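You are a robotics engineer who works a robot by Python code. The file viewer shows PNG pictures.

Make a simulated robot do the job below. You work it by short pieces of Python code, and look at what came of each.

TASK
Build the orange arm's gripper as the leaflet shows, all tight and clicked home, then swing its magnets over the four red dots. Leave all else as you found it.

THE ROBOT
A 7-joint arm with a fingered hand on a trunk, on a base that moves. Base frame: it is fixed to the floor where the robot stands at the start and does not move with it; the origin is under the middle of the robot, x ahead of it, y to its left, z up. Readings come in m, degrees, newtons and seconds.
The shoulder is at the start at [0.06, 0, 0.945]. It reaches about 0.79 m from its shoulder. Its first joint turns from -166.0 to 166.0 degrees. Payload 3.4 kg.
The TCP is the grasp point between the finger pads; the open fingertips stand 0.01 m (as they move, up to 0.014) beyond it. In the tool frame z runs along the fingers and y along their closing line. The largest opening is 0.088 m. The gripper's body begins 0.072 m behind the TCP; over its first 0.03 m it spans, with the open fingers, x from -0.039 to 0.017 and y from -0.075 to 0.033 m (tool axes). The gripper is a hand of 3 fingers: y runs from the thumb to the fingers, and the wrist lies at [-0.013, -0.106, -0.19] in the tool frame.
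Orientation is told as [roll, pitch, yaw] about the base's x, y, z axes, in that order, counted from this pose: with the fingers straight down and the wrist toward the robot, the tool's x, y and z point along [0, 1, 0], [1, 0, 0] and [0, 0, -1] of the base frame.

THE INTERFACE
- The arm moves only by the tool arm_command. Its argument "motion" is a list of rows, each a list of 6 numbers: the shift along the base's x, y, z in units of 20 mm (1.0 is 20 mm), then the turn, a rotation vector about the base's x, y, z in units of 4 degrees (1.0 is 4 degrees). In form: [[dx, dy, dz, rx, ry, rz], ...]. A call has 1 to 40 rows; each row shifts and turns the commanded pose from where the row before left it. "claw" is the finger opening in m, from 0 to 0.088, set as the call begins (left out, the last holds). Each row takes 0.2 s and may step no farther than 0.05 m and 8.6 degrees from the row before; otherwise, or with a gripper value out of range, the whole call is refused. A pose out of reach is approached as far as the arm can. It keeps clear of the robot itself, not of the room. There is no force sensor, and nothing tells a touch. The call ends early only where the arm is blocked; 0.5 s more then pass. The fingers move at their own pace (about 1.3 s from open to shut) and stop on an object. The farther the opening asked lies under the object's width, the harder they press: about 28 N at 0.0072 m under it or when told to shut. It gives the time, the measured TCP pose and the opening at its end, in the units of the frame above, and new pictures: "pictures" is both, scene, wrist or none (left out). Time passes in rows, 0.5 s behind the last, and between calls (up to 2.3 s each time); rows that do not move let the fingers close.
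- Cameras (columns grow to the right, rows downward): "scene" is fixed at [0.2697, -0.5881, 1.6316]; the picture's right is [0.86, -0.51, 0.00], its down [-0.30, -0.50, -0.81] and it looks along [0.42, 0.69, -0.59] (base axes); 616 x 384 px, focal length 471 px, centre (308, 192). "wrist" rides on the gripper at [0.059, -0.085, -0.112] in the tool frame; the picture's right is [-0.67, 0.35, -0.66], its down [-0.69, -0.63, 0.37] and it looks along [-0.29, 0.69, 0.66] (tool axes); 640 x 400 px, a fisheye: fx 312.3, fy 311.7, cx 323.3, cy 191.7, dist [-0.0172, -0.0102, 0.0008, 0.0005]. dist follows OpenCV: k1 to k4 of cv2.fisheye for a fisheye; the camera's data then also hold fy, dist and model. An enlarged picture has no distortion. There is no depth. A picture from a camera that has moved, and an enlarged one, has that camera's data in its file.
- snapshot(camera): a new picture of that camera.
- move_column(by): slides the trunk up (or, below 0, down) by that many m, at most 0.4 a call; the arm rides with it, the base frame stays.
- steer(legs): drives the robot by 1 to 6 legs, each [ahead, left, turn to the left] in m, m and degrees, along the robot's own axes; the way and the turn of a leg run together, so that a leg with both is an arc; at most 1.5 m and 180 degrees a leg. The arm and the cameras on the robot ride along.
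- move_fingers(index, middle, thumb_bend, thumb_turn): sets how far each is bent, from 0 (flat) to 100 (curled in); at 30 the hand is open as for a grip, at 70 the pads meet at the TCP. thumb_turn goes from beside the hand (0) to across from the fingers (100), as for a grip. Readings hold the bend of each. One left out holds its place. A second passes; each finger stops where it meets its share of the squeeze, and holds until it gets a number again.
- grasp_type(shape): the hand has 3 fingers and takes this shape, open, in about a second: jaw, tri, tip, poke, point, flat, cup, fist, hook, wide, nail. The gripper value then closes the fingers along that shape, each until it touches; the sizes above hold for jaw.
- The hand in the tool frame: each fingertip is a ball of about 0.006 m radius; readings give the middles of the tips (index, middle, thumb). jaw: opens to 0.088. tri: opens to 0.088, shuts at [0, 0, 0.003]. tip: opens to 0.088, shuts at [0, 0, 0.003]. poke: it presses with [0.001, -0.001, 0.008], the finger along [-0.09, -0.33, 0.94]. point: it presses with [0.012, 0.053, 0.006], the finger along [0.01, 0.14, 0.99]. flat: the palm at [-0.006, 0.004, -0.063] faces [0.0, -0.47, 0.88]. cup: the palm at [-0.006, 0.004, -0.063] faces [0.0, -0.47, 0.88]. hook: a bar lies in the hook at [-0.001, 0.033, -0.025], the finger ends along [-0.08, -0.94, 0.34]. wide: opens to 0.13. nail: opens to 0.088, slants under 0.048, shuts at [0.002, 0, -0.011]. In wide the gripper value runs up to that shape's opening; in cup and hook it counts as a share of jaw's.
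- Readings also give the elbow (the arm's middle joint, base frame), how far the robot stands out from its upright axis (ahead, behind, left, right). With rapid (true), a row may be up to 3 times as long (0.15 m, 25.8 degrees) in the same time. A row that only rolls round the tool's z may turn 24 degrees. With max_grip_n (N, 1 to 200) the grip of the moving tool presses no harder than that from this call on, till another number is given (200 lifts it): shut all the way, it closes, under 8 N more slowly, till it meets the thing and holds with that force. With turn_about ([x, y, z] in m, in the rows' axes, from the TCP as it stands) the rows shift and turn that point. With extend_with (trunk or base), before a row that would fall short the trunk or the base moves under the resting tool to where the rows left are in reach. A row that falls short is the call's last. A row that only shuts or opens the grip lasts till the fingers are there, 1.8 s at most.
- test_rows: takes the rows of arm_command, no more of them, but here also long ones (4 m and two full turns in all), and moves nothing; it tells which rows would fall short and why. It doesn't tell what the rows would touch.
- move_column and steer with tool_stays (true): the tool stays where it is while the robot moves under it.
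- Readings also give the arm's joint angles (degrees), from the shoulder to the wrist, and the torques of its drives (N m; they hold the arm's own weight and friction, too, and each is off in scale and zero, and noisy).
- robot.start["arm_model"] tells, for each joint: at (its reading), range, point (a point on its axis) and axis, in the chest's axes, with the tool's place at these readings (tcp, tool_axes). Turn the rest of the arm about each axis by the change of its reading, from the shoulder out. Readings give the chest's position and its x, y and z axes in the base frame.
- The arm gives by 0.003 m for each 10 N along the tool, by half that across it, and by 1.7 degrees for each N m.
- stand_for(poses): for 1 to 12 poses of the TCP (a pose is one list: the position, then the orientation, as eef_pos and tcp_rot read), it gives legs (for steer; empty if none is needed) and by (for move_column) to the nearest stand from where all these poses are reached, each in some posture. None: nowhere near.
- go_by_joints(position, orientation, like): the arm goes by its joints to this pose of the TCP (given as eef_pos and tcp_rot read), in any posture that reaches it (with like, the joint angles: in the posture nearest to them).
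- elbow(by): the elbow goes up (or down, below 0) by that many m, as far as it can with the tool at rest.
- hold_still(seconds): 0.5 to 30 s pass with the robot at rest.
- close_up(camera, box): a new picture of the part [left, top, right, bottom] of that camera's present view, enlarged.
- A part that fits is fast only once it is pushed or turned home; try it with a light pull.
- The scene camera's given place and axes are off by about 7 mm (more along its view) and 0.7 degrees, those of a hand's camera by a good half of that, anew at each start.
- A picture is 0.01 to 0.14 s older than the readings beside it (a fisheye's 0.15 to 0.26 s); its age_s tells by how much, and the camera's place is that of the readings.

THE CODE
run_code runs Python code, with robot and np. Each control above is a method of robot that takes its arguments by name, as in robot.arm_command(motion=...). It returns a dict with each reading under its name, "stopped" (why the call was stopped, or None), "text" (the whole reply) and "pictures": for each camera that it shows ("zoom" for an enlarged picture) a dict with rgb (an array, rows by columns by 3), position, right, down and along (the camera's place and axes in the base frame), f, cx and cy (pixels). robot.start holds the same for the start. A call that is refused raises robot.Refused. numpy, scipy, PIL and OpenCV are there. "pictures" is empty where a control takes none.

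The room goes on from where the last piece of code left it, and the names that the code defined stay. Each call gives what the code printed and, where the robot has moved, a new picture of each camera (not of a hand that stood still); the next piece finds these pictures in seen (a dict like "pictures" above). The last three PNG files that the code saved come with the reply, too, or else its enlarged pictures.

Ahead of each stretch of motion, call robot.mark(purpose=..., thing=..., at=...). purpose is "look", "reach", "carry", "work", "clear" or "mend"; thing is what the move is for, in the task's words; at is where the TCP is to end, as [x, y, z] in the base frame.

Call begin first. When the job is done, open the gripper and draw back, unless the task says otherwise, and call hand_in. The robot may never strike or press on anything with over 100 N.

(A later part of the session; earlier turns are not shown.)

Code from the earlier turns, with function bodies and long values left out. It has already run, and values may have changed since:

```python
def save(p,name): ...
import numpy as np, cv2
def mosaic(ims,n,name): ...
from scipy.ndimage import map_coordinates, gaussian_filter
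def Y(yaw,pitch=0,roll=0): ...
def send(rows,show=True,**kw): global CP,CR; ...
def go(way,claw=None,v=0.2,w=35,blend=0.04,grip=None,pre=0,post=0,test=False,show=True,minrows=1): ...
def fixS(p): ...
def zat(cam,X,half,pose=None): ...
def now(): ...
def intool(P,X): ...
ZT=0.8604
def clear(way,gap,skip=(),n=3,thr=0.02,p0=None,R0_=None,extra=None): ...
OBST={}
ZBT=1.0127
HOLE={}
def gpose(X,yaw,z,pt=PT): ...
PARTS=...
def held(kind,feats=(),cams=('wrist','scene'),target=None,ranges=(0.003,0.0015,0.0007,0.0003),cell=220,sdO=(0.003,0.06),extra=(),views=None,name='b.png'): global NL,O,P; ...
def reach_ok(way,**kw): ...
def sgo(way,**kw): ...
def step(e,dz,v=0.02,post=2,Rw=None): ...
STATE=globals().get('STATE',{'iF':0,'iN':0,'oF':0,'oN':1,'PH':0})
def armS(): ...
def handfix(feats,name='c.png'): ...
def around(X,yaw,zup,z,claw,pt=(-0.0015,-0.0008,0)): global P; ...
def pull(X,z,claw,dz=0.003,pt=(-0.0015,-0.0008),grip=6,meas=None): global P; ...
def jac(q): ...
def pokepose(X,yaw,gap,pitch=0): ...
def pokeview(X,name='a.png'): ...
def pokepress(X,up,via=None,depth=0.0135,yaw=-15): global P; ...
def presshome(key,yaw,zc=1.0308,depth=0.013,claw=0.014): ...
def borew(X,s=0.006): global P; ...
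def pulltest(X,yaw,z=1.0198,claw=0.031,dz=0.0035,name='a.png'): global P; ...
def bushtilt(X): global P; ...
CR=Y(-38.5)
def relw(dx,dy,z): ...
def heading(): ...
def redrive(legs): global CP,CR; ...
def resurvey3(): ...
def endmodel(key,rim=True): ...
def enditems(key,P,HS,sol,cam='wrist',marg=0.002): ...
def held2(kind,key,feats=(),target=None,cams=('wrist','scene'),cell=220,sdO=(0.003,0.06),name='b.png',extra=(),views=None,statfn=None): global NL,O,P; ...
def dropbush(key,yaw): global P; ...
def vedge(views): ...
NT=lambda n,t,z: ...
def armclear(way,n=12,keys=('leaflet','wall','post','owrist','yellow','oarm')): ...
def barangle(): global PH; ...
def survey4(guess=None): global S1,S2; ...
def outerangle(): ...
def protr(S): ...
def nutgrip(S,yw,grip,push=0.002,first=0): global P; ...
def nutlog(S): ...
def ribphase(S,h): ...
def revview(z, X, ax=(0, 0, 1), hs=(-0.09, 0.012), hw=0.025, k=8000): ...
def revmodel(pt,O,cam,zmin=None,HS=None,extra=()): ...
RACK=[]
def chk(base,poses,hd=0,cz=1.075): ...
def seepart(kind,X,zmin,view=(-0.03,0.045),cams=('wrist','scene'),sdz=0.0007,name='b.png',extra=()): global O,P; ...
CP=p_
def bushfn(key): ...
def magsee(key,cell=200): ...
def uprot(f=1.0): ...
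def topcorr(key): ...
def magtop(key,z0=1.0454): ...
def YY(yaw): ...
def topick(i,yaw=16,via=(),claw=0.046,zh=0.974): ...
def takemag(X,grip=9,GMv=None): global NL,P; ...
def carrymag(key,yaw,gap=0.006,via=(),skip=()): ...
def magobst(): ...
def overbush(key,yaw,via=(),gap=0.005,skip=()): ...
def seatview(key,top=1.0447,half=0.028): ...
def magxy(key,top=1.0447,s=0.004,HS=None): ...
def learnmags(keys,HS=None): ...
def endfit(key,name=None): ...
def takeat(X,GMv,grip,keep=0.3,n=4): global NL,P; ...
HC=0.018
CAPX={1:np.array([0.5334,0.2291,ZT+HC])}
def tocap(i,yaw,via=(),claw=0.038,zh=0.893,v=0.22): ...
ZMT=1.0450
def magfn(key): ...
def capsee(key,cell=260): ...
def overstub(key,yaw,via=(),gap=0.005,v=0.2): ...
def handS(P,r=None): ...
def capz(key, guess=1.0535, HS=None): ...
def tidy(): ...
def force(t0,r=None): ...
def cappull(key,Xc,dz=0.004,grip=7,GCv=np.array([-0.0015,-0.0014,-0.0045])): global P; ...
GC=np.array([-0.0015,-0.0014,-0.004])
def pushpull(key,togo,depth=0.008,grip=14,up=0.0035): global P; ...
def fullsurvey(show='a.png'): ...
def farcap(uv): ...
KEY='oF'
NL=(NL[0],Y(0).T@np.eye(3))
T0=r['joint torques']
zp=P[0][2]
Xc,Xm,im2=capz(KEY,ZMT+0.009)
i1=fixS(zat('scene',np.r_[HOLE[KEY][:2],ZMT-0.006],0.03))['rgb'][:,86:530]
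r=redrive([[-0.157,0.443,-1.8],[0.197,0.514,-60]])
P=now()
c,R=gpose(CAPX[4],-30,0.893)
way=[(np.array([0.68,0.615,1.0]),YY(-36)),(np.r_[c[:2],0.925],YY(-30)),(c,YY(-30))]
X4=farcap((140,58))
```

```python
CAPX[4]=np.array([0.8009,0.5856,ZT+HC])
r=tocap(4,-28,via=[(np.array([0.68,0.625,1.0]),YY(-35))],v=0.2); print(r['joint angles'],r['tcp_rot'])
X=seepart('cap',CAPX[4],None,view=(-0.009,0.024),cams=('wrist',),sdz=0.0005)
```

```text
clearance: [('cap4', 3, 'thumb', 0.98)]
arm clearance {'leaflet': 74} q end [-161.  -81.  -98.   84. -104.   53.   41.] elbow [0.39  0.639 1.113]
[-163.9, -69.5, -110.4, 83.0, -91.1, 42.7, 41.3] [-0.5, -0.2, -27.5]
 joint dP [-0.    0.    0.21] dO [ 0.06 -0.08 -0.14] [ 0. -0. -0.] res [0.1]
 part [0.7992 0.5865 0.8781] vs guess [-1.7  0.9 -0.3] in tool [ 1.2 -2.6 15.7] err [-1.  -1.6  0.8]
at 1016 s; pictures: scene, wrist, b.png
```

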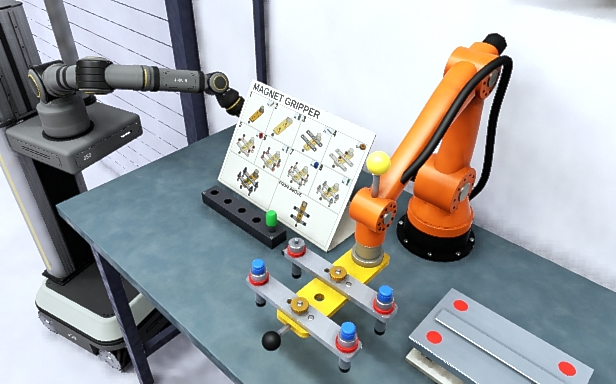

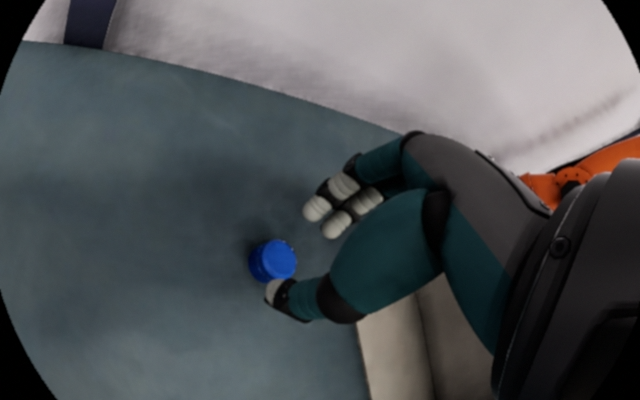

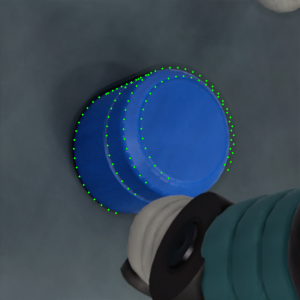

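```python
r=takeat(X,GC,7,keep=0.4,n=3); assert 0.008<r['finger_gap']<0.026
KEY='iF'; OBST.pop('cap4',None); NL=(NL[0],Y(0).T@np.eye(3))
robot.mark(purpose='carry',thing='cap',at=np.r_[HOLE[KEY][:2],1.049].tolist())
way=[CP+[0,0,0.05],(np.array([0.68,0.625,1.0]),YY(-37)),(relw(0.44,0.0,1.10),YY(heading()+2))]
clear(way,0.022,thr=0.06); armclear(way)
r=sgo(way,v=0.22,w=35,blend=0.03,show=False); print(r['fingertips'],r['finger_gap']); assert r['finger_gap']>0.008
r=redrive([[-0.197,-0.514,60],[0.168,-0.48,-0.5],[0.08,-0.108,0]]); print(r['robot x, y, heading'],r['eef_pos'],r['tcp_rot'],r['stopped'])
SHR=0.0028; bot=held('cap',cell=260)
```

```text
grip [0.8002, 0.5885, 0.8743] [[0.0052, 0.0152, 0.0035], [-0.0092, 0.0137, 0.0026], [0.0006, -0.0135, 0.0017]] 0.0176
clearance: [('leafbase', 38, 'middle', 0.0), ('leaflet', 58, 'palm', 0.26)]
arm clearance {'leaflet': 75} q end [-102.  -71.  -56.  120.  -84.   83.   48.] elbow [0.148 0.703 1.181]
[[0.0047, 0.0138, 0.0031], [-0.0107, 0.0123, 0.003], [0.001, -0.0152, 0.0015]] 0.0178
t=1030.1 pos [0.5791, 0.0184, 1.1007] rot [-0.8, -0.7, 4.9] gap 0.0154 stop None 
  q [-91.0, -56.2, -59.0, 119.9, -71.3, 67.3, 43.9] tips [[0.0047, 0.0138, 0.0031], [-0.0107, 0.0123, 0.003], [0.0015, -0.0137, 0.0034]] base [0.1362, 0.0007, 2.3] chest [0.1371, 0.0024, 1.0778]
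  meas-cmd [ 1.8 -1.4  0.8] [-0.83 -0.    4.34]
  cmd by test [0.5797 0.0185 1.1014] mine [0.5773 0.0198 1.0999] cut short: leg 1
[0.1362, 0.0007, 2.3] [0.5791, 0.0184, 1.1007] [-0.8, -0.7, 4.9] None
 joint dP [0.52 0.25 0.48] dO [ 0.06 -0.02 -0.06] [ 0.4  0.3 -3.9] res [0.07, 0.13]
 top [0.5808 0.0175 1.1067] tilt deg [-2.4 -2.4] in tool [-1.8  1.1 -4.6] err [-0.   0.7  0.7]
at 1030 s; pictures: scene, wrist, b.png
```

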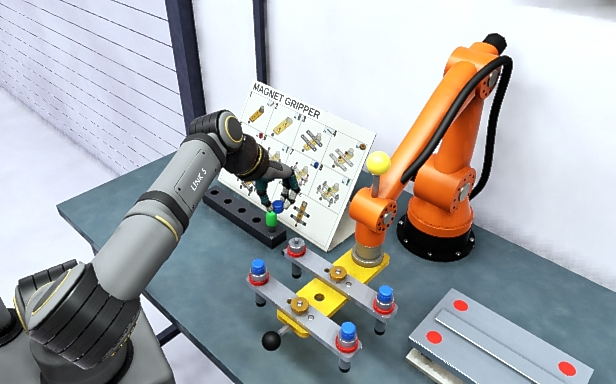

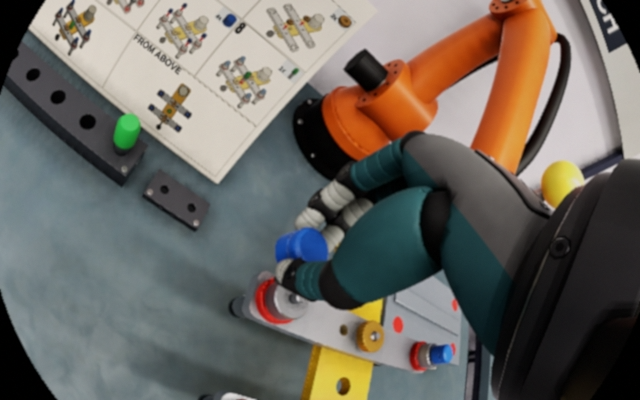

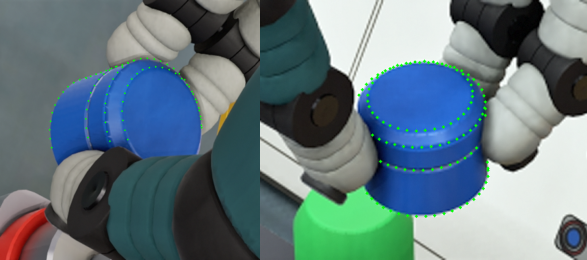

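```python
r=overstub(KEY,0,gap=0.0045,v=0.09)
print(r['fingertips'],r['tcp_rot']); e=capsee(KEY); e=capsee(KEY)
```

```text
iF magnet vs model [ 0. -0.]
clearance: [('topiF', 1, 'held', 0.91)]
arm clearance {} q end [-90. -56. -67. 120. -75.  66.  44.] elbow [ 0.239 -0.202  1.235]
[[0.0047, 0.0138, 0.0031], [-0.0107, 0.0123, 0.003], [0.0015, -0.0137, 0.0034]] [-3.1, 1.7, 0.6]
 joint dP [ 0.03 -0.02 -0.06] dO [-0.04  0.   -0.04] [-0.1 -0.4  0.4] res [0.08, 0.17, 0.05]
 pre [0.7 0.9 0.1] top [ 0.5949 -0.0249  1.068 ] tilt [-1.2 -0.1] in tool [-1.9  0.7 -4.8] err [0.7 0.8 0.9]
 bottom rel target mm [-0.42  1.11  5.01]
 joint dP [ 0.03 -0.02 -0.06] dO [ 0.02 -0.01 -0.02] [ 0.1  0.2 -1.8] res [0.05, 0.16, 0.05]
 pre [0.7 0.9 0.1] top [ 0.5949 -0.0249  1.068 ] tilt [-0.8 -0.3] in tool [-1.9  0.7 -4.8] err [0.7 0.8 0.9]
 bottom rel target mm [-0.5   1.16  5.03]
at 1032 s; pictures: scene, wrist, b.png
```

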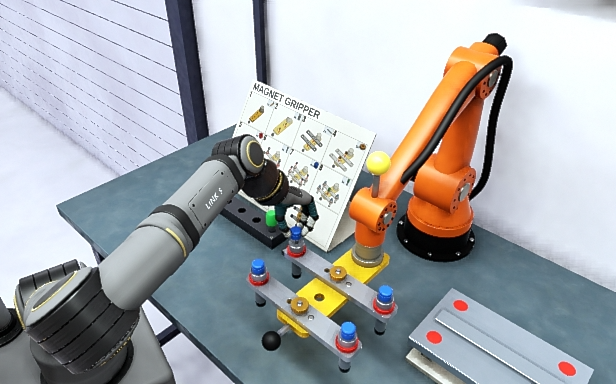

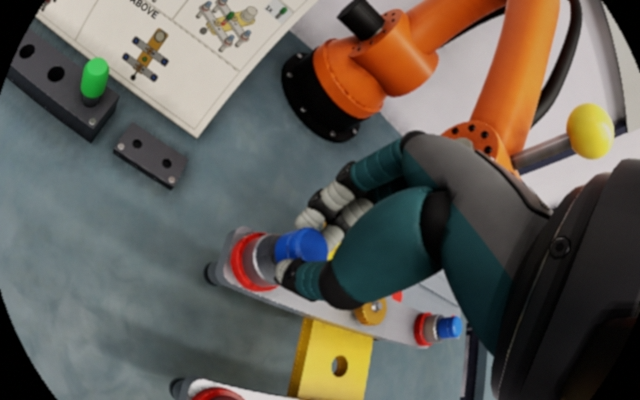

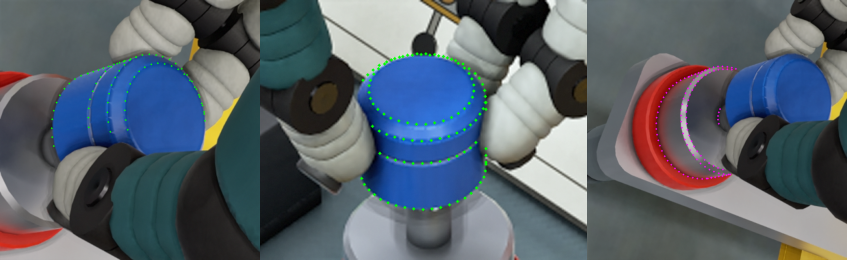

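```python
r=step(e*0.6,-(e[2]-0.0012),v=0.015)
e=capsee(KEY)
if np.linalg.norm(e[:2])<0.0011:
    r=go([CP+[-e[0]*0.6,-e[1]*0.6,-0.0008],CP+[-e[0]*0.6,-e[1]*0.6,-e[2]-0.0055]],v=0.012,blend=0.0005,post=1,show=False); print(r['eef_pos'],r['fingertips'],r['joint torques']); T0=r['joint torques']
    e=capsee(KEY)
```

```text
t 1033.1 [0.5953, -0.0234, 1.0597] err [1.7 1.4 1.2] [[0.0047, 0.0138, 0.0031], [-0.0107, 0.0123, 0.003], [0.0015, -0.0137, 0.0034]] None
 joint dP [ 0.02 -0.01 -0.03] dO [-0.01 -0.01 -0.01] [ 0.1  0.1 -3.6] res [0.05, 0.11, 0.04]
 pre [ 0.   0.3 -0.1] top [ 0.5962 -0.0251  1.0644] tilt [-0.6 -0. ] in tool [-1.8  0.8 -4.9] err [1.6 1.2 1. ]
 bottom rel target mm [0.7  0.89 1.41]
at 1033 s; pictures: scene, wrist, b.png
```

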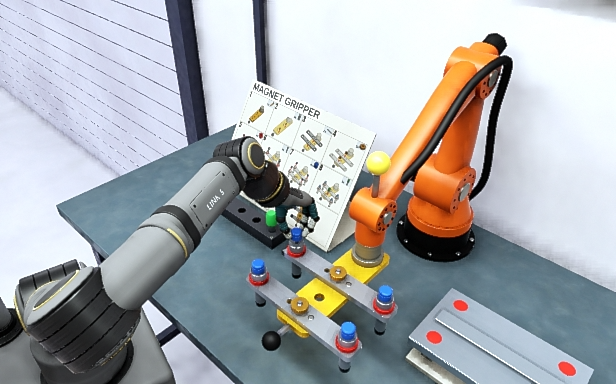

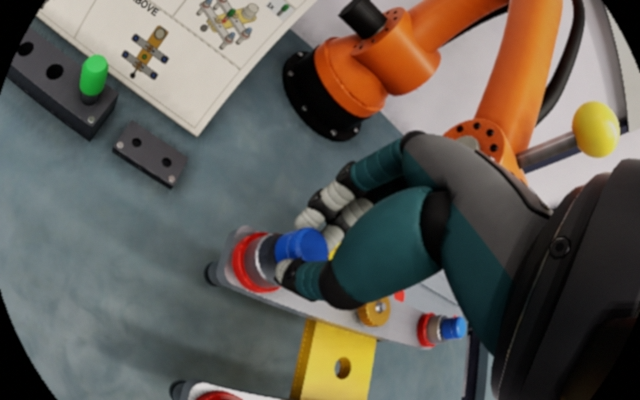

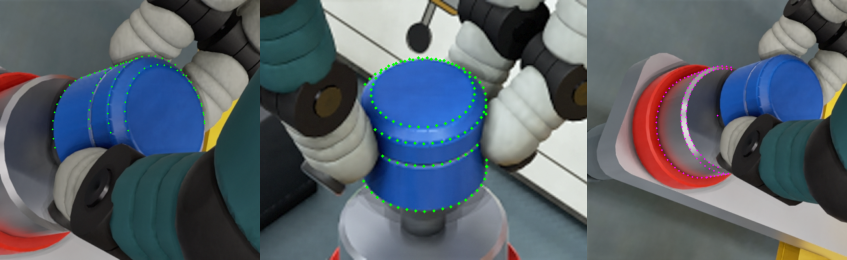

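```python
r=go([CP+[-e[0]*0.7,-e[1]*0.7,-0.0006],CP+[-e[0]*0.7,-e[1]*0.7,-e[2]-0.005]],v=0.012,blend=0.0005,post=1,show=False); print(r['eef_pos'],r['fingertips'],r['joint torques']); T0=r['joint torques']
e=capsee(KEY)
```

```text
[0.594, -0.0262, 1.0522] [[0.0047, 0.0138, 0.0031], [-0.0107, 0.0123, 0.003], [0.0015, -0.0137, 0.0034]] [-0.09, 4.86, 4.62, -3.36, -0.24, -0.32, 0.01]
 joint dP [-0.03  0.03  0.07] dO [-0.   -0.03  0.02] [ 0.2  0.  -0.7] res [0.09, 0.14, 0.05]
 pre [0.6 1.4 0.5] top [ 0.5953 -0.0263  1.0581] tilt [-1.1 -0.2] in tool [-1.9  0.7 -4.8] err [1.3 0.7 1.1]
 bottom rel target mm [-0.06 -0.25 -4.92]
at 1034 s; pictures: scene, wrist, b.png
```

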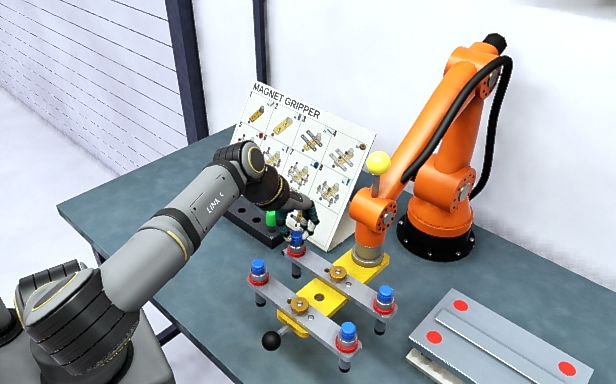

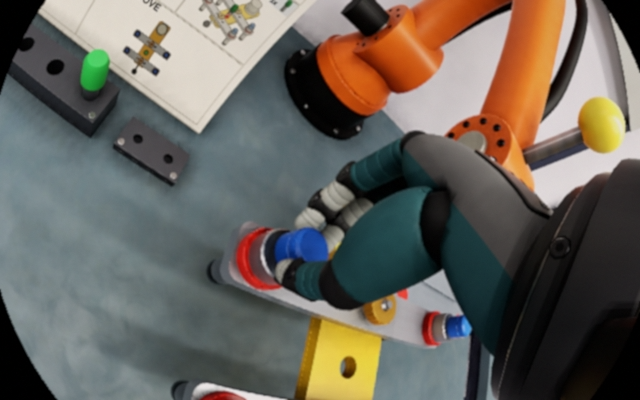

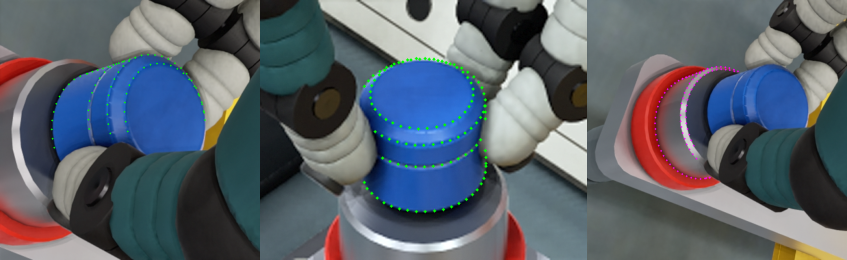

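```python
robot.mark(purpose='work',thing='cap',at=(CP-[0,0,0.005]).tolist())
r=go([CP+[0,0,-0.0135]],v=0.025,grip=14,post=2,show=False); P=now()
print(' pushed',P[0],'err',((P[0]-CP)*1000).round(1),r['fingertips'],force(T0)[0]); zp=P[0][2]
SHR=0.001; Xc,Xm,im2=capz(KEY,ZMT+0.0085); SHR=0.0028
r=go([np.r_[CP[:2],zp+0.004]],v=0.02,post=2,show=False); P=now()
print(' pulled',P[0],'err',((P[0]-CP)*1000).round(1),r['fingertips'],force(T0)[0],r['joint torques'])
i1=fixS(zat('scene',np.r_[HOLE[KEY][:2],ZMT-0.006],0.03))['rgb'][:,86:530]; mosaic([im2,i1],2,'a.png'); tidy()
```

```text
pushed [ 0.594  -0.025   1.0437] err [0.9 0.4 5.1] [[0.0033, 0.01, 0.0022], [-0.0081, 0.0102, 0.0015], [0.0017, -0.0095, 0.0008]] [ -3.   -0.8 -10.8]
  magnet moved [-0.41 -0.27] cap top over stub top 8.36 cap xy [-0.01  0.01]
 pulled [ 0.5943 -0.0254  1.0475] err [ 1.2  0.  -0.2] [[0.0042, 0.0095, 0.0027], [-0.0098, 0.01, 0.0025], [0.0006, -0.0091, 0.0019]] [-1.8 -0.8  1.4] [0.36, 5.18, 4.8, -3.42, -0.25, -0.15, -0.04]
at 1038 s; pictures: scene, wrist, a.png
```

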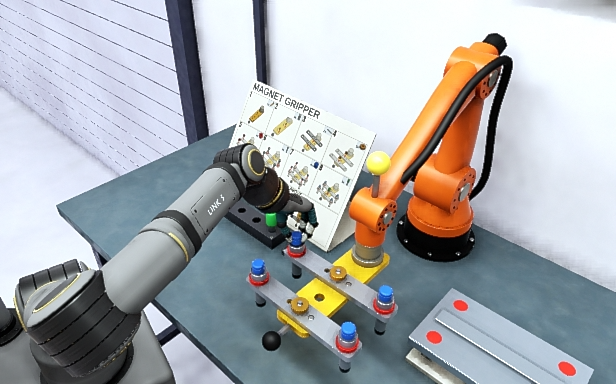

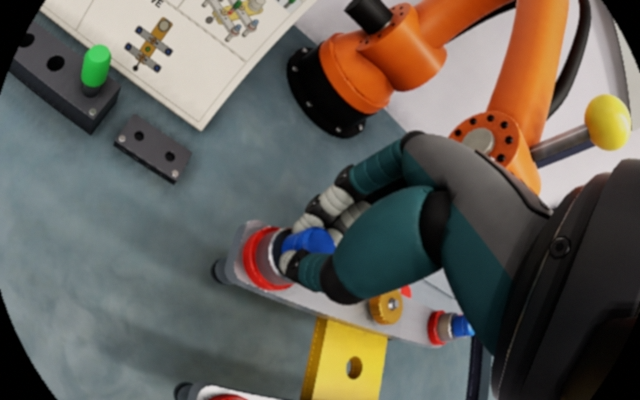

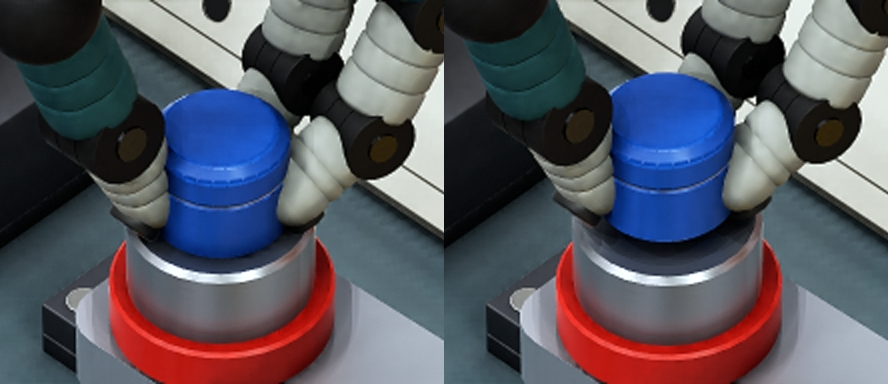

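```python
robot.mark(purpose='work',thing='cap',at=(CP+[0,0,0.011]).tolist())
r=go([CP+[0,0,0.0115]],v=0.025,grip=9,post=2,show=False); print(r['eef_pos'],r['fingertips'])
NL=(NL[0]+[0,0,-0.004],NL[1]); HOLE[KEY]=np.r_[Xm[:2],ZBT]
P=now(); SHR=0.001; X=magxy(KEY,ZMT,s=0.002,HS=np.vstack([handS(P),armS()])); print(((X-HOLE[KEY])*1000).round(1)); HOLE[KEY]=np.r_[X[:2],ZBT]; SHR=0.0028
e=capsee(KEY); e=capsee(KEY,cell=320)
```

```text
[0.5949, -0.0248, 1.0589] [[0.0042, 0.0095, 0.0027], [-0.0098, 0.01, 0.0025], [0.0012, -0.0098, 0.0023]]
[ 0.3 -0.5 32.3]
 joint dP [-0.04 -0.02  0.05] dO [-0.02  0.03  0.08] [-0.1  0.4 -0. ] res [0.06, 0.13, 0.03]
 pre [-0.   0.9 -0.4] top [ 0.5954 -0.0271  1.0684] tilt [ 2.7 -0.4] in tool [-3.3  0.3 -9.2] err [ 1.6  1.  -0.2]
 bottom rel target mm [-1.04 -0.22  5.4 ]
 joint dP [ 0.04 -0.03 -0.08] dO [ 0.04 -0.04 -0.03] [0.2 0.2 0. ] res [0.07, 0.13, 0.04]
 pre [-0.   0.9 -0.4] top [ 0.5954 -0.0271  1.0683] tilt [ 3.1 -0.6] in tool [-3.2  0.3 -9.3] err [ 1.7  1.  -0.3]
 bottom rel target mm [-1.11 -0.14  5.35]
at 1039 s; pictures: scene, wrist, b.png
```

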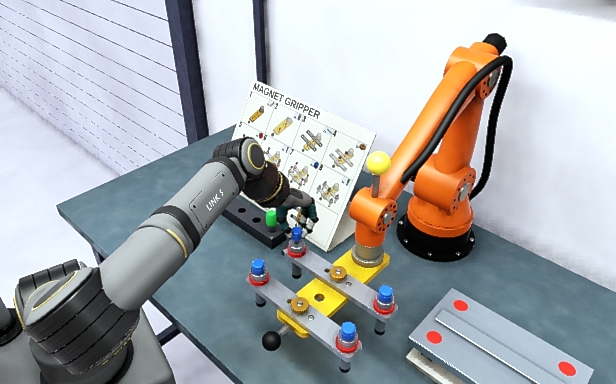

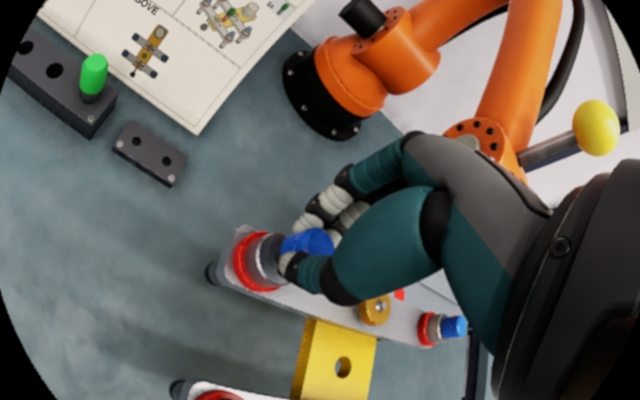

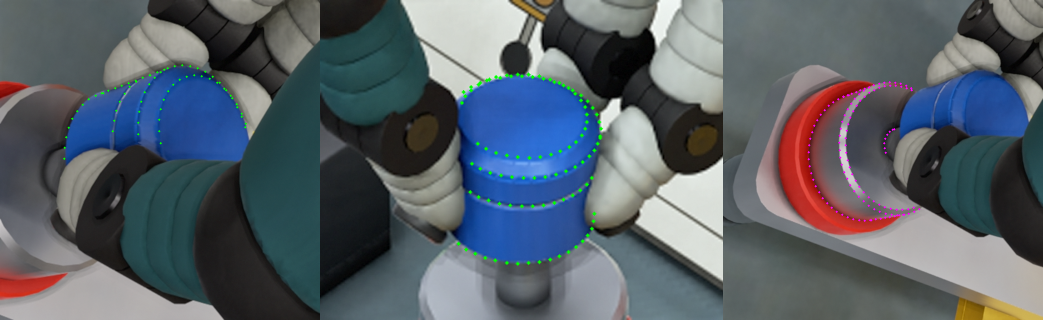

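```python
r=step(e*0.6,-(e[2]-0.0012),v=0.015,Rw=uprot(0.85))
e=capsee(KEY)
```

```text
t 1040.4 [0.5934, -0.0255, 1.0547] err [ 0.  -0.3 -0.3] [[0.0042, 0.0095, 0.0027], [-0.0098, 0.01, 0.0025], [0.0012, -0.0098, 0.0023]] None
 joint dP [ 0.03 -0.02 -0.05] dO [-0.08  0.02  0.04] [ 0.1 -0.3  0.6] res [0.05, 0.12, 0.04]
 pre [ 0.4  1.1 -0.1] top [ 0.5945 -0.0273  1.0645] tilt [-0.4  0.4] in tool [-3.2  0.2 -9.2] err [1.  0.6 0.1]
 bottom rel target mm [-0.93 -0.64  1.48]
at 1040 s; pictures: scene, wrist, b.png
```

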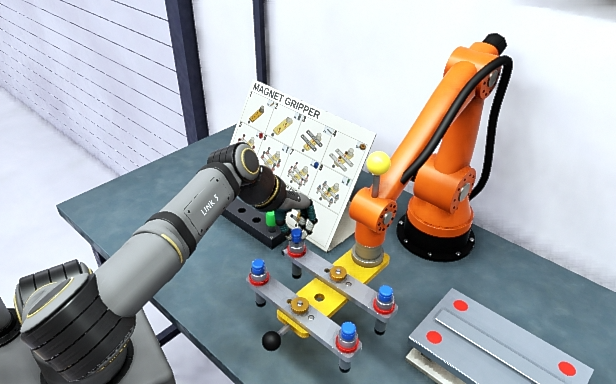

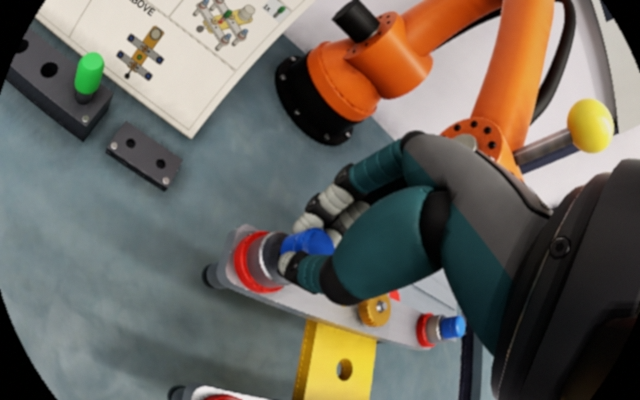

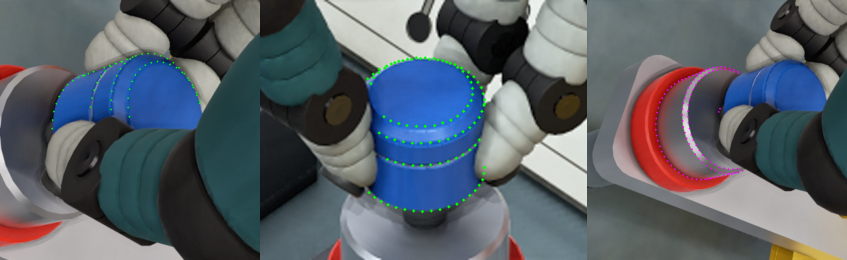

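```python
r=go([CP+[-e[0]*0.65,-e[1]*0.65,-0.0006],CP+[-e[0]*0.65,-e[1]*0.65,-e[2]-0.007]],v=0.012,blend=0.0005,post=1,show=False); print(r['eef_pos'],r['fingertips'],r['joint torques']); T0=r['joint torques']
e=capsee(KEY); assert e[2]<-0.005
r=send([[0]*6]*2,claw=0.030,show=False)
c,R=gpose(HOLE[KEY],0,1.068,np.array([-0.0015,0.0005,0])); R=YY(0)
r=sgo([(CP+[0,0,0.014],CR),(c,R)],v=0.05,blend=0.003,post=2,show=False)
P=now(); SHR=0.001; Xc,Xm,im0=capz(KEY,ZMT+0.009); save({'rgb':im0},'a.png'); tidy(); print((intool(P,Xc)*1000).round(1))
```

```text
[0.5954, -0.0255, 1.0478] [[0.004, 0.0098, 0.0027], [-0.0103, 0.0094, 0.0028], [0.002, -0.0104, 0.002]] [0.21, 4.91, 4.34, -3.44, -0.38, -0.17, -0.02]
 joint dP [ 0.05 -0.04 -0.09] dO [0.02 0.   0.01] [-0.   0.3  0.1] res [0.06, 0.12, 0.05]
 pre [-0.1  1.3  0.4] top [ 0.5958 -0.0271  1.0563] tilt [0.9 1.1] in tool [-3.1  0.4 -9. ] err [1.5 0.2 0.6]
 bottom rel target mm [-0.02 -0.69 -6.7 ]
  magnet moved [ 0.09 -0.15] cap top over stub top 9.34 cap xy [ 0.17 -0.09]
[-2.4  0.8 14. ]
at 1045 s; pictures: scene, wrist, b.png, a.png
```

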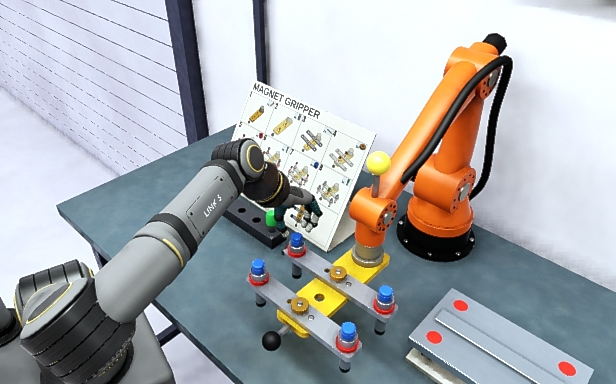

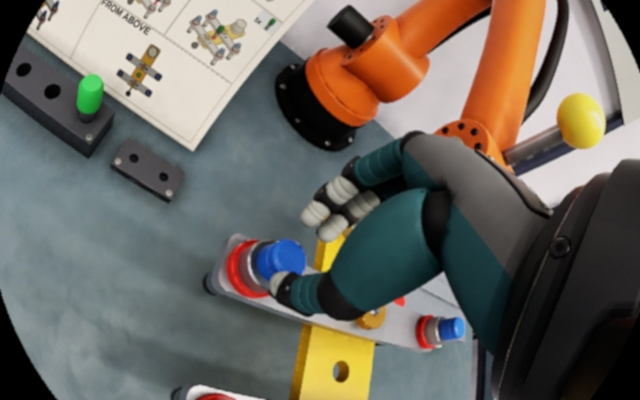

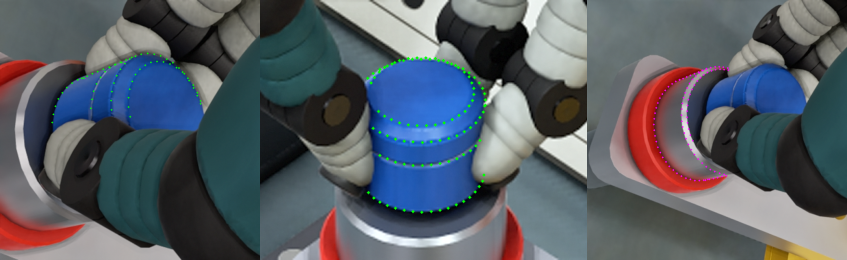

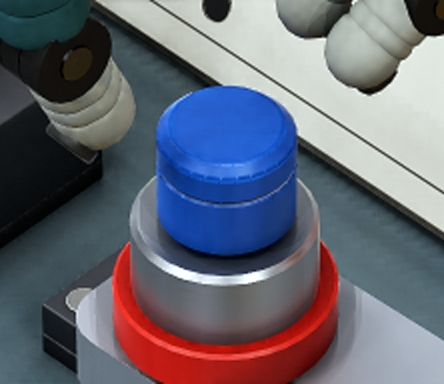

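```python
HOLE[KEY]=np.r_[Xm[:2],ZBT]
r=send([[0]*6]*1,claw=0.0,max_grip_n=25,show=False); P=now(); t=np.array(r['fingertips']); print(t,(intool(P,Xc)*1000).round(1))
mid=(t[0]+t[1])/2; dxy=P[1]@np.r_[(intool(P,Xc)-mid)[:2],0]*0.8; print(dxy)
r=go([CP+[dxy[0],dxy[1],-0.002],np.r_[(CP+dxy)[:2],1.052]],v=0.025,blend=0.001,post=2,show=False); P=now()
print(' pressed',P[0],'err',((P[0]-CP)*1000).round(1),r['fingertips'],force(T0)[0])
Xc,Xm,im1=capz(KEY,ZMT+0.0085); mosaic([im0,im1],2,'a.png'); tidy()
```

```text
[[ 0.0053  0.0022  0.0027]
 [-0.0093  0.002   0.0034]
 [-0.0005 -0.0017  0.0021]] [-2.4  0.8 13.9]
[-0.0011 -0.0003 -0.    ]
 pressed [ 0.5936 -0.0247  1.0613] err [0.6 0.6 9.3] [[0.0048, -0.0031, 0.0017], [-0.0087, 0.0008, 0.0018], [-0.0011, 0.0016, -0.0007]] [ -1.6   1.2 -19.9]
  magnet moved [-0.31  0.15] cap top over stub top 8.44 cap xy [-0.03  0.02]
at 1048 s; pictures: scene, wrist, a.png
```

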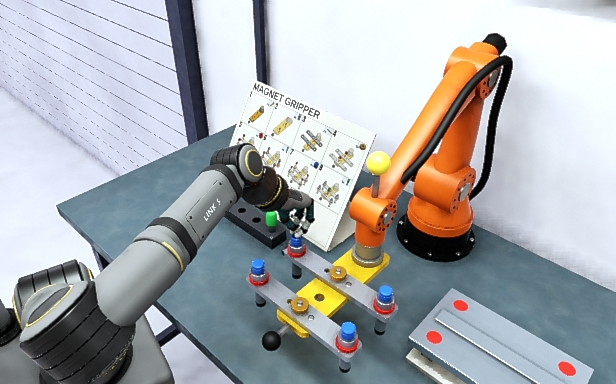

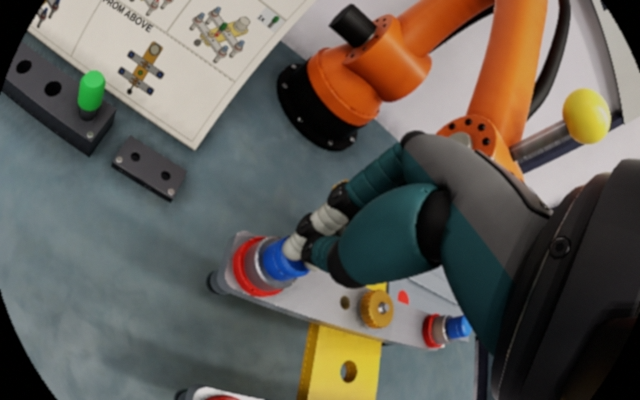

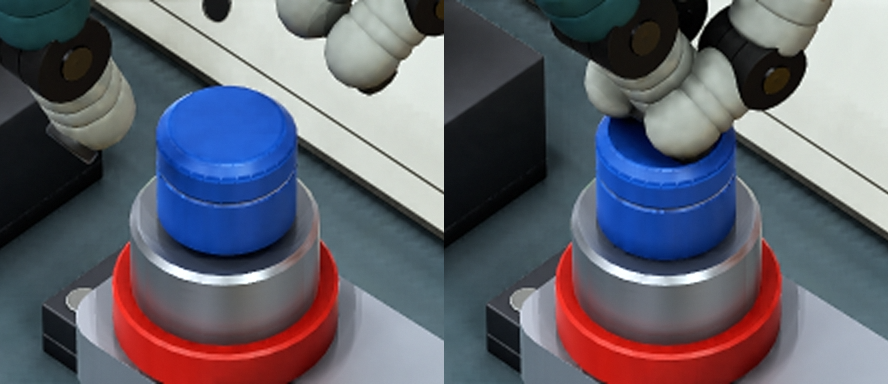

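```python
r=sgo([CP+[0,0,0.016]],v=0.035,show=False)
r=send([[0]*6]*3,claw=0.034,show=False)
P=now(); Xc,Xm,im3=capz(KEY,ZMT+0.0085); HOLE[KEY]=np.r_[Xm[:2],ZBT]; print(r['eef_pos'],r['fingertips'])
i0,i1=cappull(KEY,Xc); mosaic([im3,i0,i1],3,'a.png'); tidy()
```

```text
magnet moved [-0.26  0.34] cap top over stub top 8.41 cap xy [ 0.04 -0.02]
[0.5918, -0.0255, 1.0682] [[0.0055, 0.0236, 0.0031], [-0.0092, 0.0225, 0.0028], [0.0, -0.0224, 0.0034]]
 gripped [ 0.5962 -0.0247  1.0475] [[0.0043, 0.0134, 0.0031], [-0.0102, 0.0143, 0.0043], [0.0002, -0.0144, 0.0021]]
 pulled [ 0.5969 -0.0246  1.0512] [[0.0049, 0.0121, 0.0031], [-0.0083, 0.0144, 0.0026], [0.0002, -0.0144, 0.0021]] [ 0.7  0.5 -0.7] [-0.04, 5.08, 5.41, -3.75, -0.36, -0.51, 0.04]
at 1056 s; pictures: scene, wrist, a.png
```

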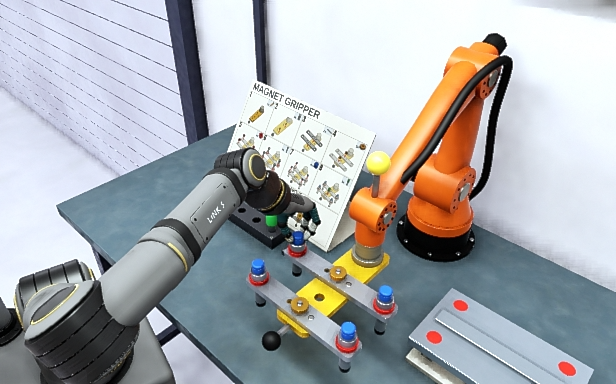

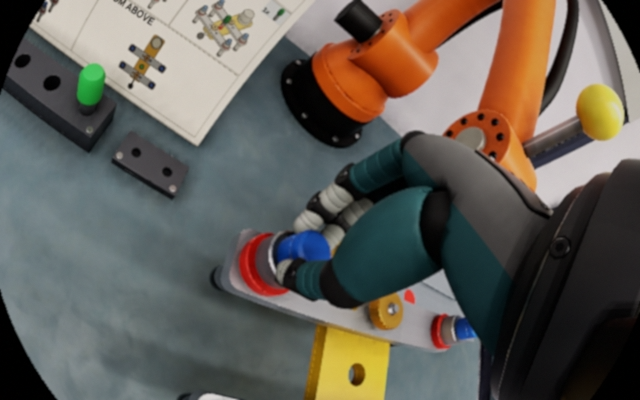

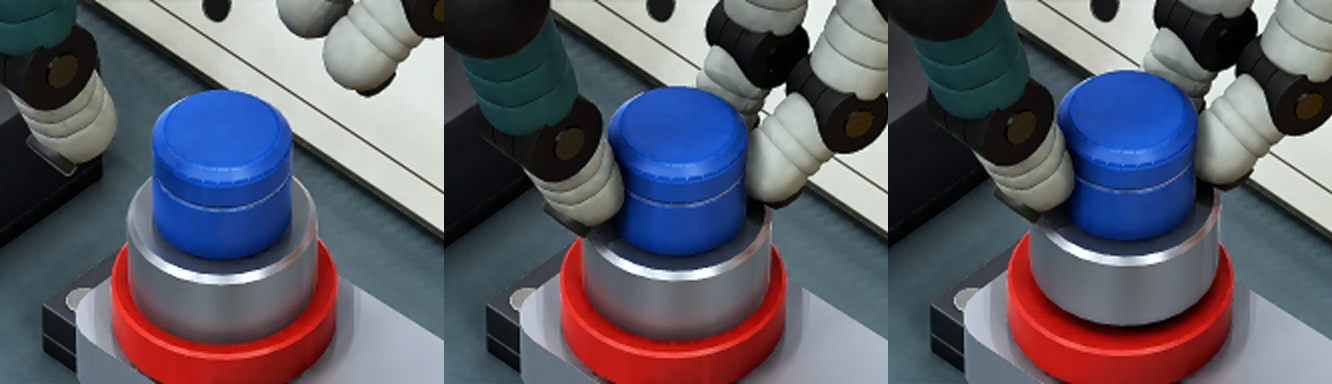

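```python
robot.mark(purpose='clear',thing='cap',at=(CP+[0,0,0.03]).tolist())
r=go([CP+[0,0,-0.004]],v=0.02,show=False); r=send([[0]*6]*2,claw=0.036,show=False); STATE[KEY]=3
KEY='iN'; c,R=gpose(HOLE[KEY],-14,1.069,np.array([-0.002,0.0005,0])); R=YY(-14)
way=[CP+[0,0,0.035],(np.array([0.60,-0.12,1.088]),YY(-7)),(c+[0,0,0.016],R),(c,R)]
clear(way,0.036,thr=0.03,skip=('dowel',)); armclear(way)
robot.mark(purpose='reach',thing='cap',at=c.tolist())
r=sgo(way,v=0.16,blend=0.02,post=2,show=False)
P=now(); Xc,Xm,im0=capz(KEY,ZMT+0.0096); HOLE[KEY]=np.r_[Xm[:2],ZBT]; save({'rgb':im0},'a.png'); tidy(); print((intool(P,Xc)*1000).round(1),r['joint torques']); T0=r['joint torques']
```

```text
clearance: [('topiF', 5, 'thumb', 0.0), ('topiN', 10, 'index', 0.97), ('barIn', 29, 'middle', 0.0), ('owrist', 29, 'index', 0.65)]
arm clearance {} q end [-91. -64. -79.  93. -79.  66.  27.] elbow [ 0.246 -0.225  1.198]
  magnet moved [ 0.27 -0.01] cap top over stub top 9.65 cap xy [-0.22  0.24]
[-1.1  0.9 15.6] [0.41, 8.17, 5.66, -1.94, -0.21, -0.5, 0.05]
at 1061 s; pictures: scene, wrist, a.png
```

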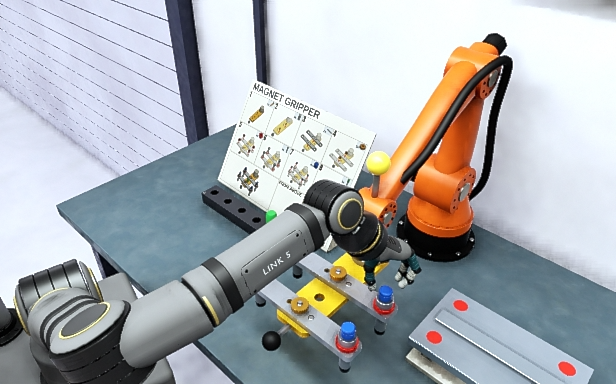

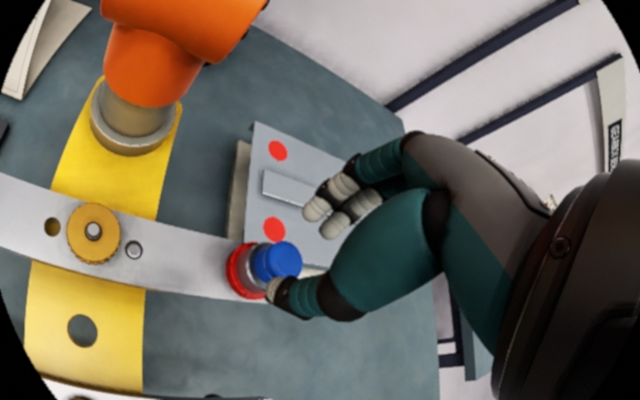

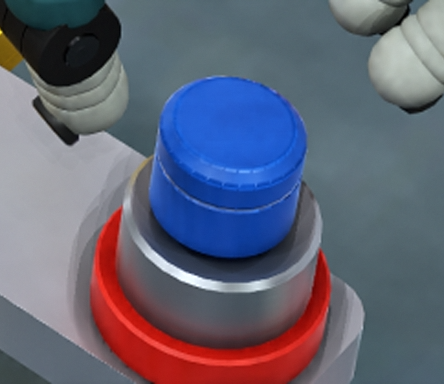

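```python
robot.mark(purpose='work',thing='cap',at=np.r_[CP[:2],1.062].tolist())
r=send([[0]*6]*1,claw=0.0,max_grip_n=25,show=False); P=now(); t=np.array(r['fingertips']); print(t,(intool(P,Xc)*1000).round(1))
mid=(t[0]+t[1])/2; dxy=P[1]@np.r_[(intool(P,Xc)-mid)[:2],0]*0.8; print(dxy)
r=go([CP+[dxy[0],dxy[1],-0.003],np.r_[(CP+dxy)[:2],1.0505]],v=0.025,blend=0.001,post=2,show=False); P=now()
print(' pressed',P[0],'err',((P[0]-CP)*1000).round(1),r['fingertips'],force(T0)[0])
Xc,Xm,im1=capz(KEY,ZMT+0.009); mosaic([im0,im1],2,'a.png'); tidy()
```

```text
[[ 0.0052 -0.0018  0.0015]
 [-0.0107  0.0009  0.002 ]
 [-0.0025  0.0026 -0.0003]] [-1.   1.  15.7]
[ 0.0015  0.0011 -0.    ]
 pressed [ 0.6555 -0.2133  1.0631] err [-0.6  0.2 12.6] [[0.0038, -0.0023, 0.0009], [-0.0099, 0.0012, 0.001], [-0.0015, 0.0045, -0.0002]] [  2.8  -0.8 -24.5]
  magnet moved [-0.27  0.27] cap top over stub top 9.72 cap xy [-0.2   0.21]
at 1065 s; pictures: scene, wrist, a.png
```

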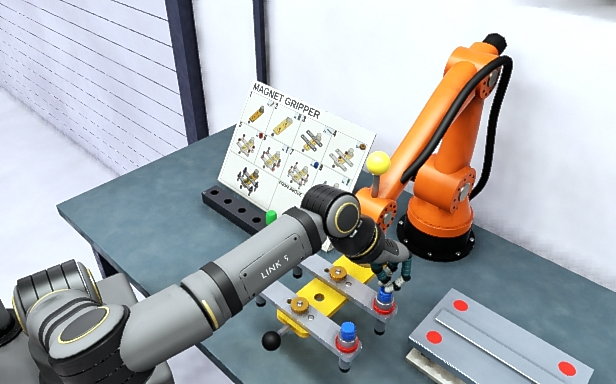

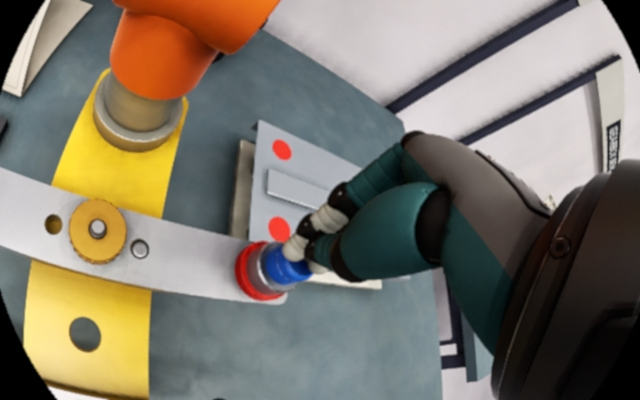

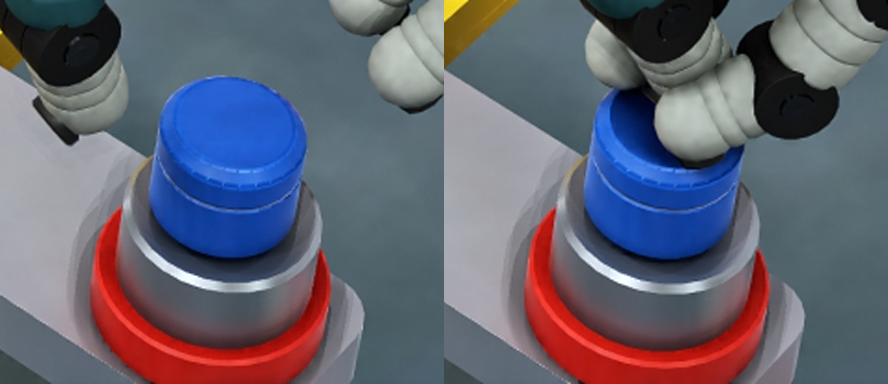

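```python
robot.mark(purpose='clear',thing='cap',at=(CP+[0,0,0.035]).tolist())
r=sgo([CP+[0,0,0.02]],v=0.05,show=False)
DR=np.array([-0.001,-0.0025,0.0008])
PARTS['sensor']=dict(cyl=[(0.013,-0.033,-0.005),(0.009,-0.078,-0.033)],circ=[(0.010,0),(0.013,-0.033)],bot=0.08,mid=-0.03,half=0.045)
r=topick(4,yaw=-12,via=[(CP+[0,0,0.02],CR),(np.array([0.585,-0.13,1.09]),YY(-13)),(np.array([0.575,0.03,1.085]),YY(-12))],claw=0.044,zh=0.960)
SHR=0.001; X=seepart('sensor',RACK[4]+DR,0.893,view=(-0.026,0.04),sdz=0.001)
fullsurvey()
```

```text
clearance: [('rack4', 13, 'thumb', 0.98), ('topiN', 16, 'middle', 0.0)]
arm clearance {} q end [-149.  -45. -107.  107.  -88.   62.   92.] elbow [ 0.38  -0.061  1.256]
 joint dP [-0.59  0.25 -0.1 ] dO [ 0.04  0.09 -0.1 ] [ 0. -0.  0.] res [0.06, 0.09]
 part [0.6436 0.1741 0.9472] vs guess [ 0.3  0.5 -0.6] in tool [-1.4 -3.3 13.5] err [2.9 0.2 0.7]
 PH [ 0.5783 -0.1362] DIR 16.24 len 99.9 moved [ 0.  -0.1]
  magnet moved [ 1.89 -0.7 ] cap top over stub top 7.99 cap xy [-0.05  0.03]
  magnet moved [-0.07 -0.08] cap top over stub top 8.44 cap xy [-0.02  0.02]
  magnet moved [-0.02  0.15] cap top over stub top 9.72 cap xy [-0.22  0.23]
  magnet moved [0.05 0.09] cap top over stub top 8.78 cap xy [-0.03  0.03]
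{'iF': [49.1, 99.8], 'iN': [51.7, -99.1], 'oF': [-49.8, 100.4], 'oN': [-47.9, -99.6]} bar angles [0.75, 0.55]
at 1071 s; pictures: scene, wrist, b.png, a.png
```

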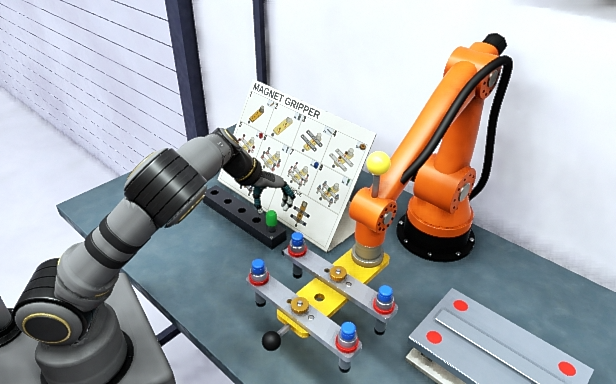

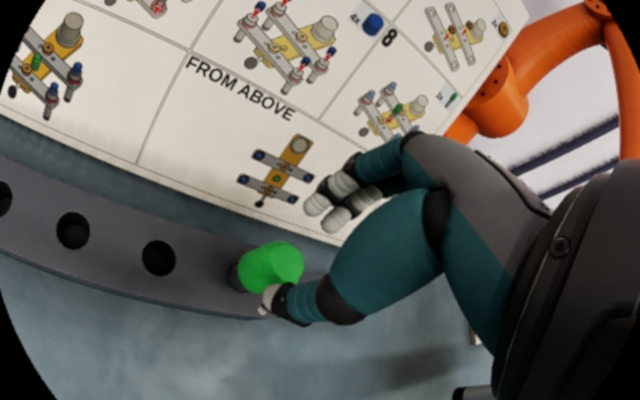

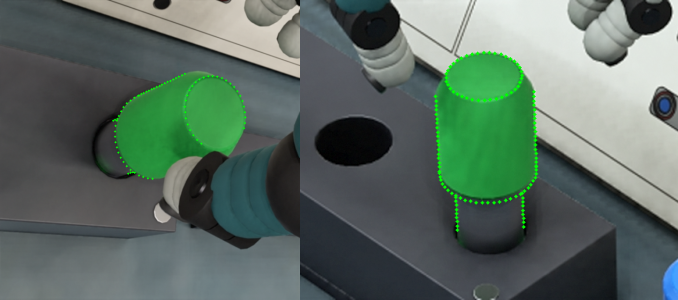

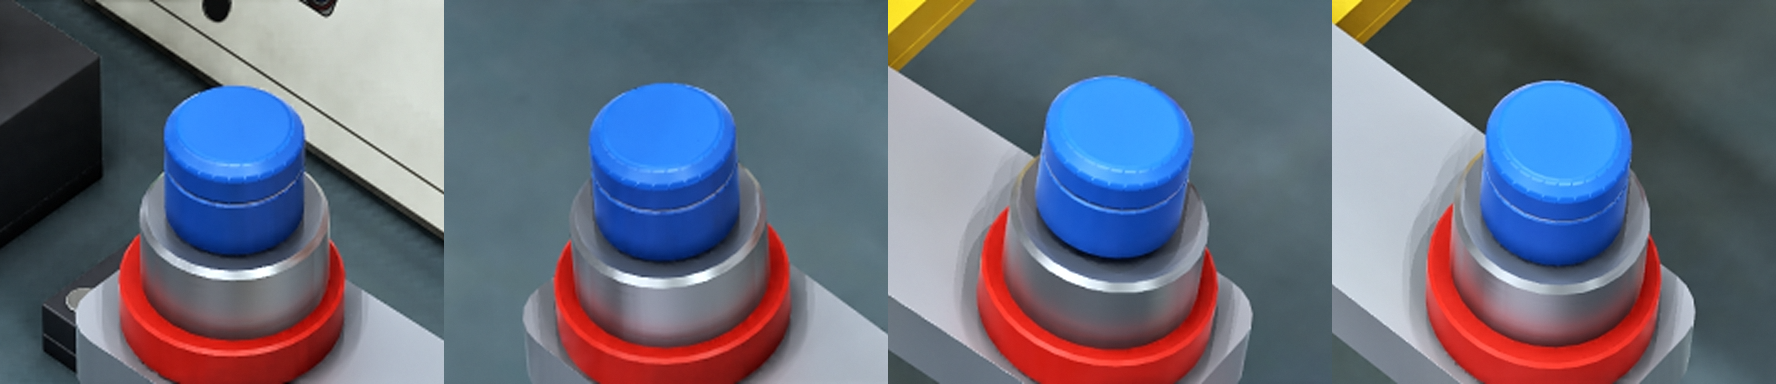

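```python
ims=[]
for k in ('iF','oF','iN','oN'):
    X=np.r_[HOLE[k][:2],ZMT]; zs=fixS(zat('scene',X-[0,0,0.006],0.019)); d=X-[0,0,0.01]-zs['position']; te=-d[2]/np.hypot(*d[:2])
    im=revview(zs,X,hs=(-0.036,-0.004),hw=0.016,k=14000); ims.append(im)
    g=im[:,224-14:224+14].astype(float).mean(1); hs=-4-np.arange(len(g))/14.
    b=g[:,2]-g[:,0]; i1=np.nonzero(b>(b[150:200].mean()+30)/2)[0].max(); dg=np.gradient(gaussian_filter(g.mean(1),2)); i2=i1+20+np.argmax(dg[i1+20:i1+90])
    print(k,'tan %.2f'%te,'cap bottom %.2f'%hs[i1],'head edge %.2f'%hs[i2],'gap %.2f'%(hs[i1]-hs[i2]-3*te*1.03))
mosaic(ims,4,'a.png')
```

```text
iF tan 0.93 cap bottom -19.57 head edge -23.14 gap 0.71
oF tan 1.03 cap bottom -20.71 head edge -24.64 gap 0.74
iN tan 1.12 cap bottom -20.50 head edge -26.00 gap 2.03
oN tan 1.34 cap bottom -24.36 head edge -29.36 gap 0.87
at 1071 s; pictures: a.png
```

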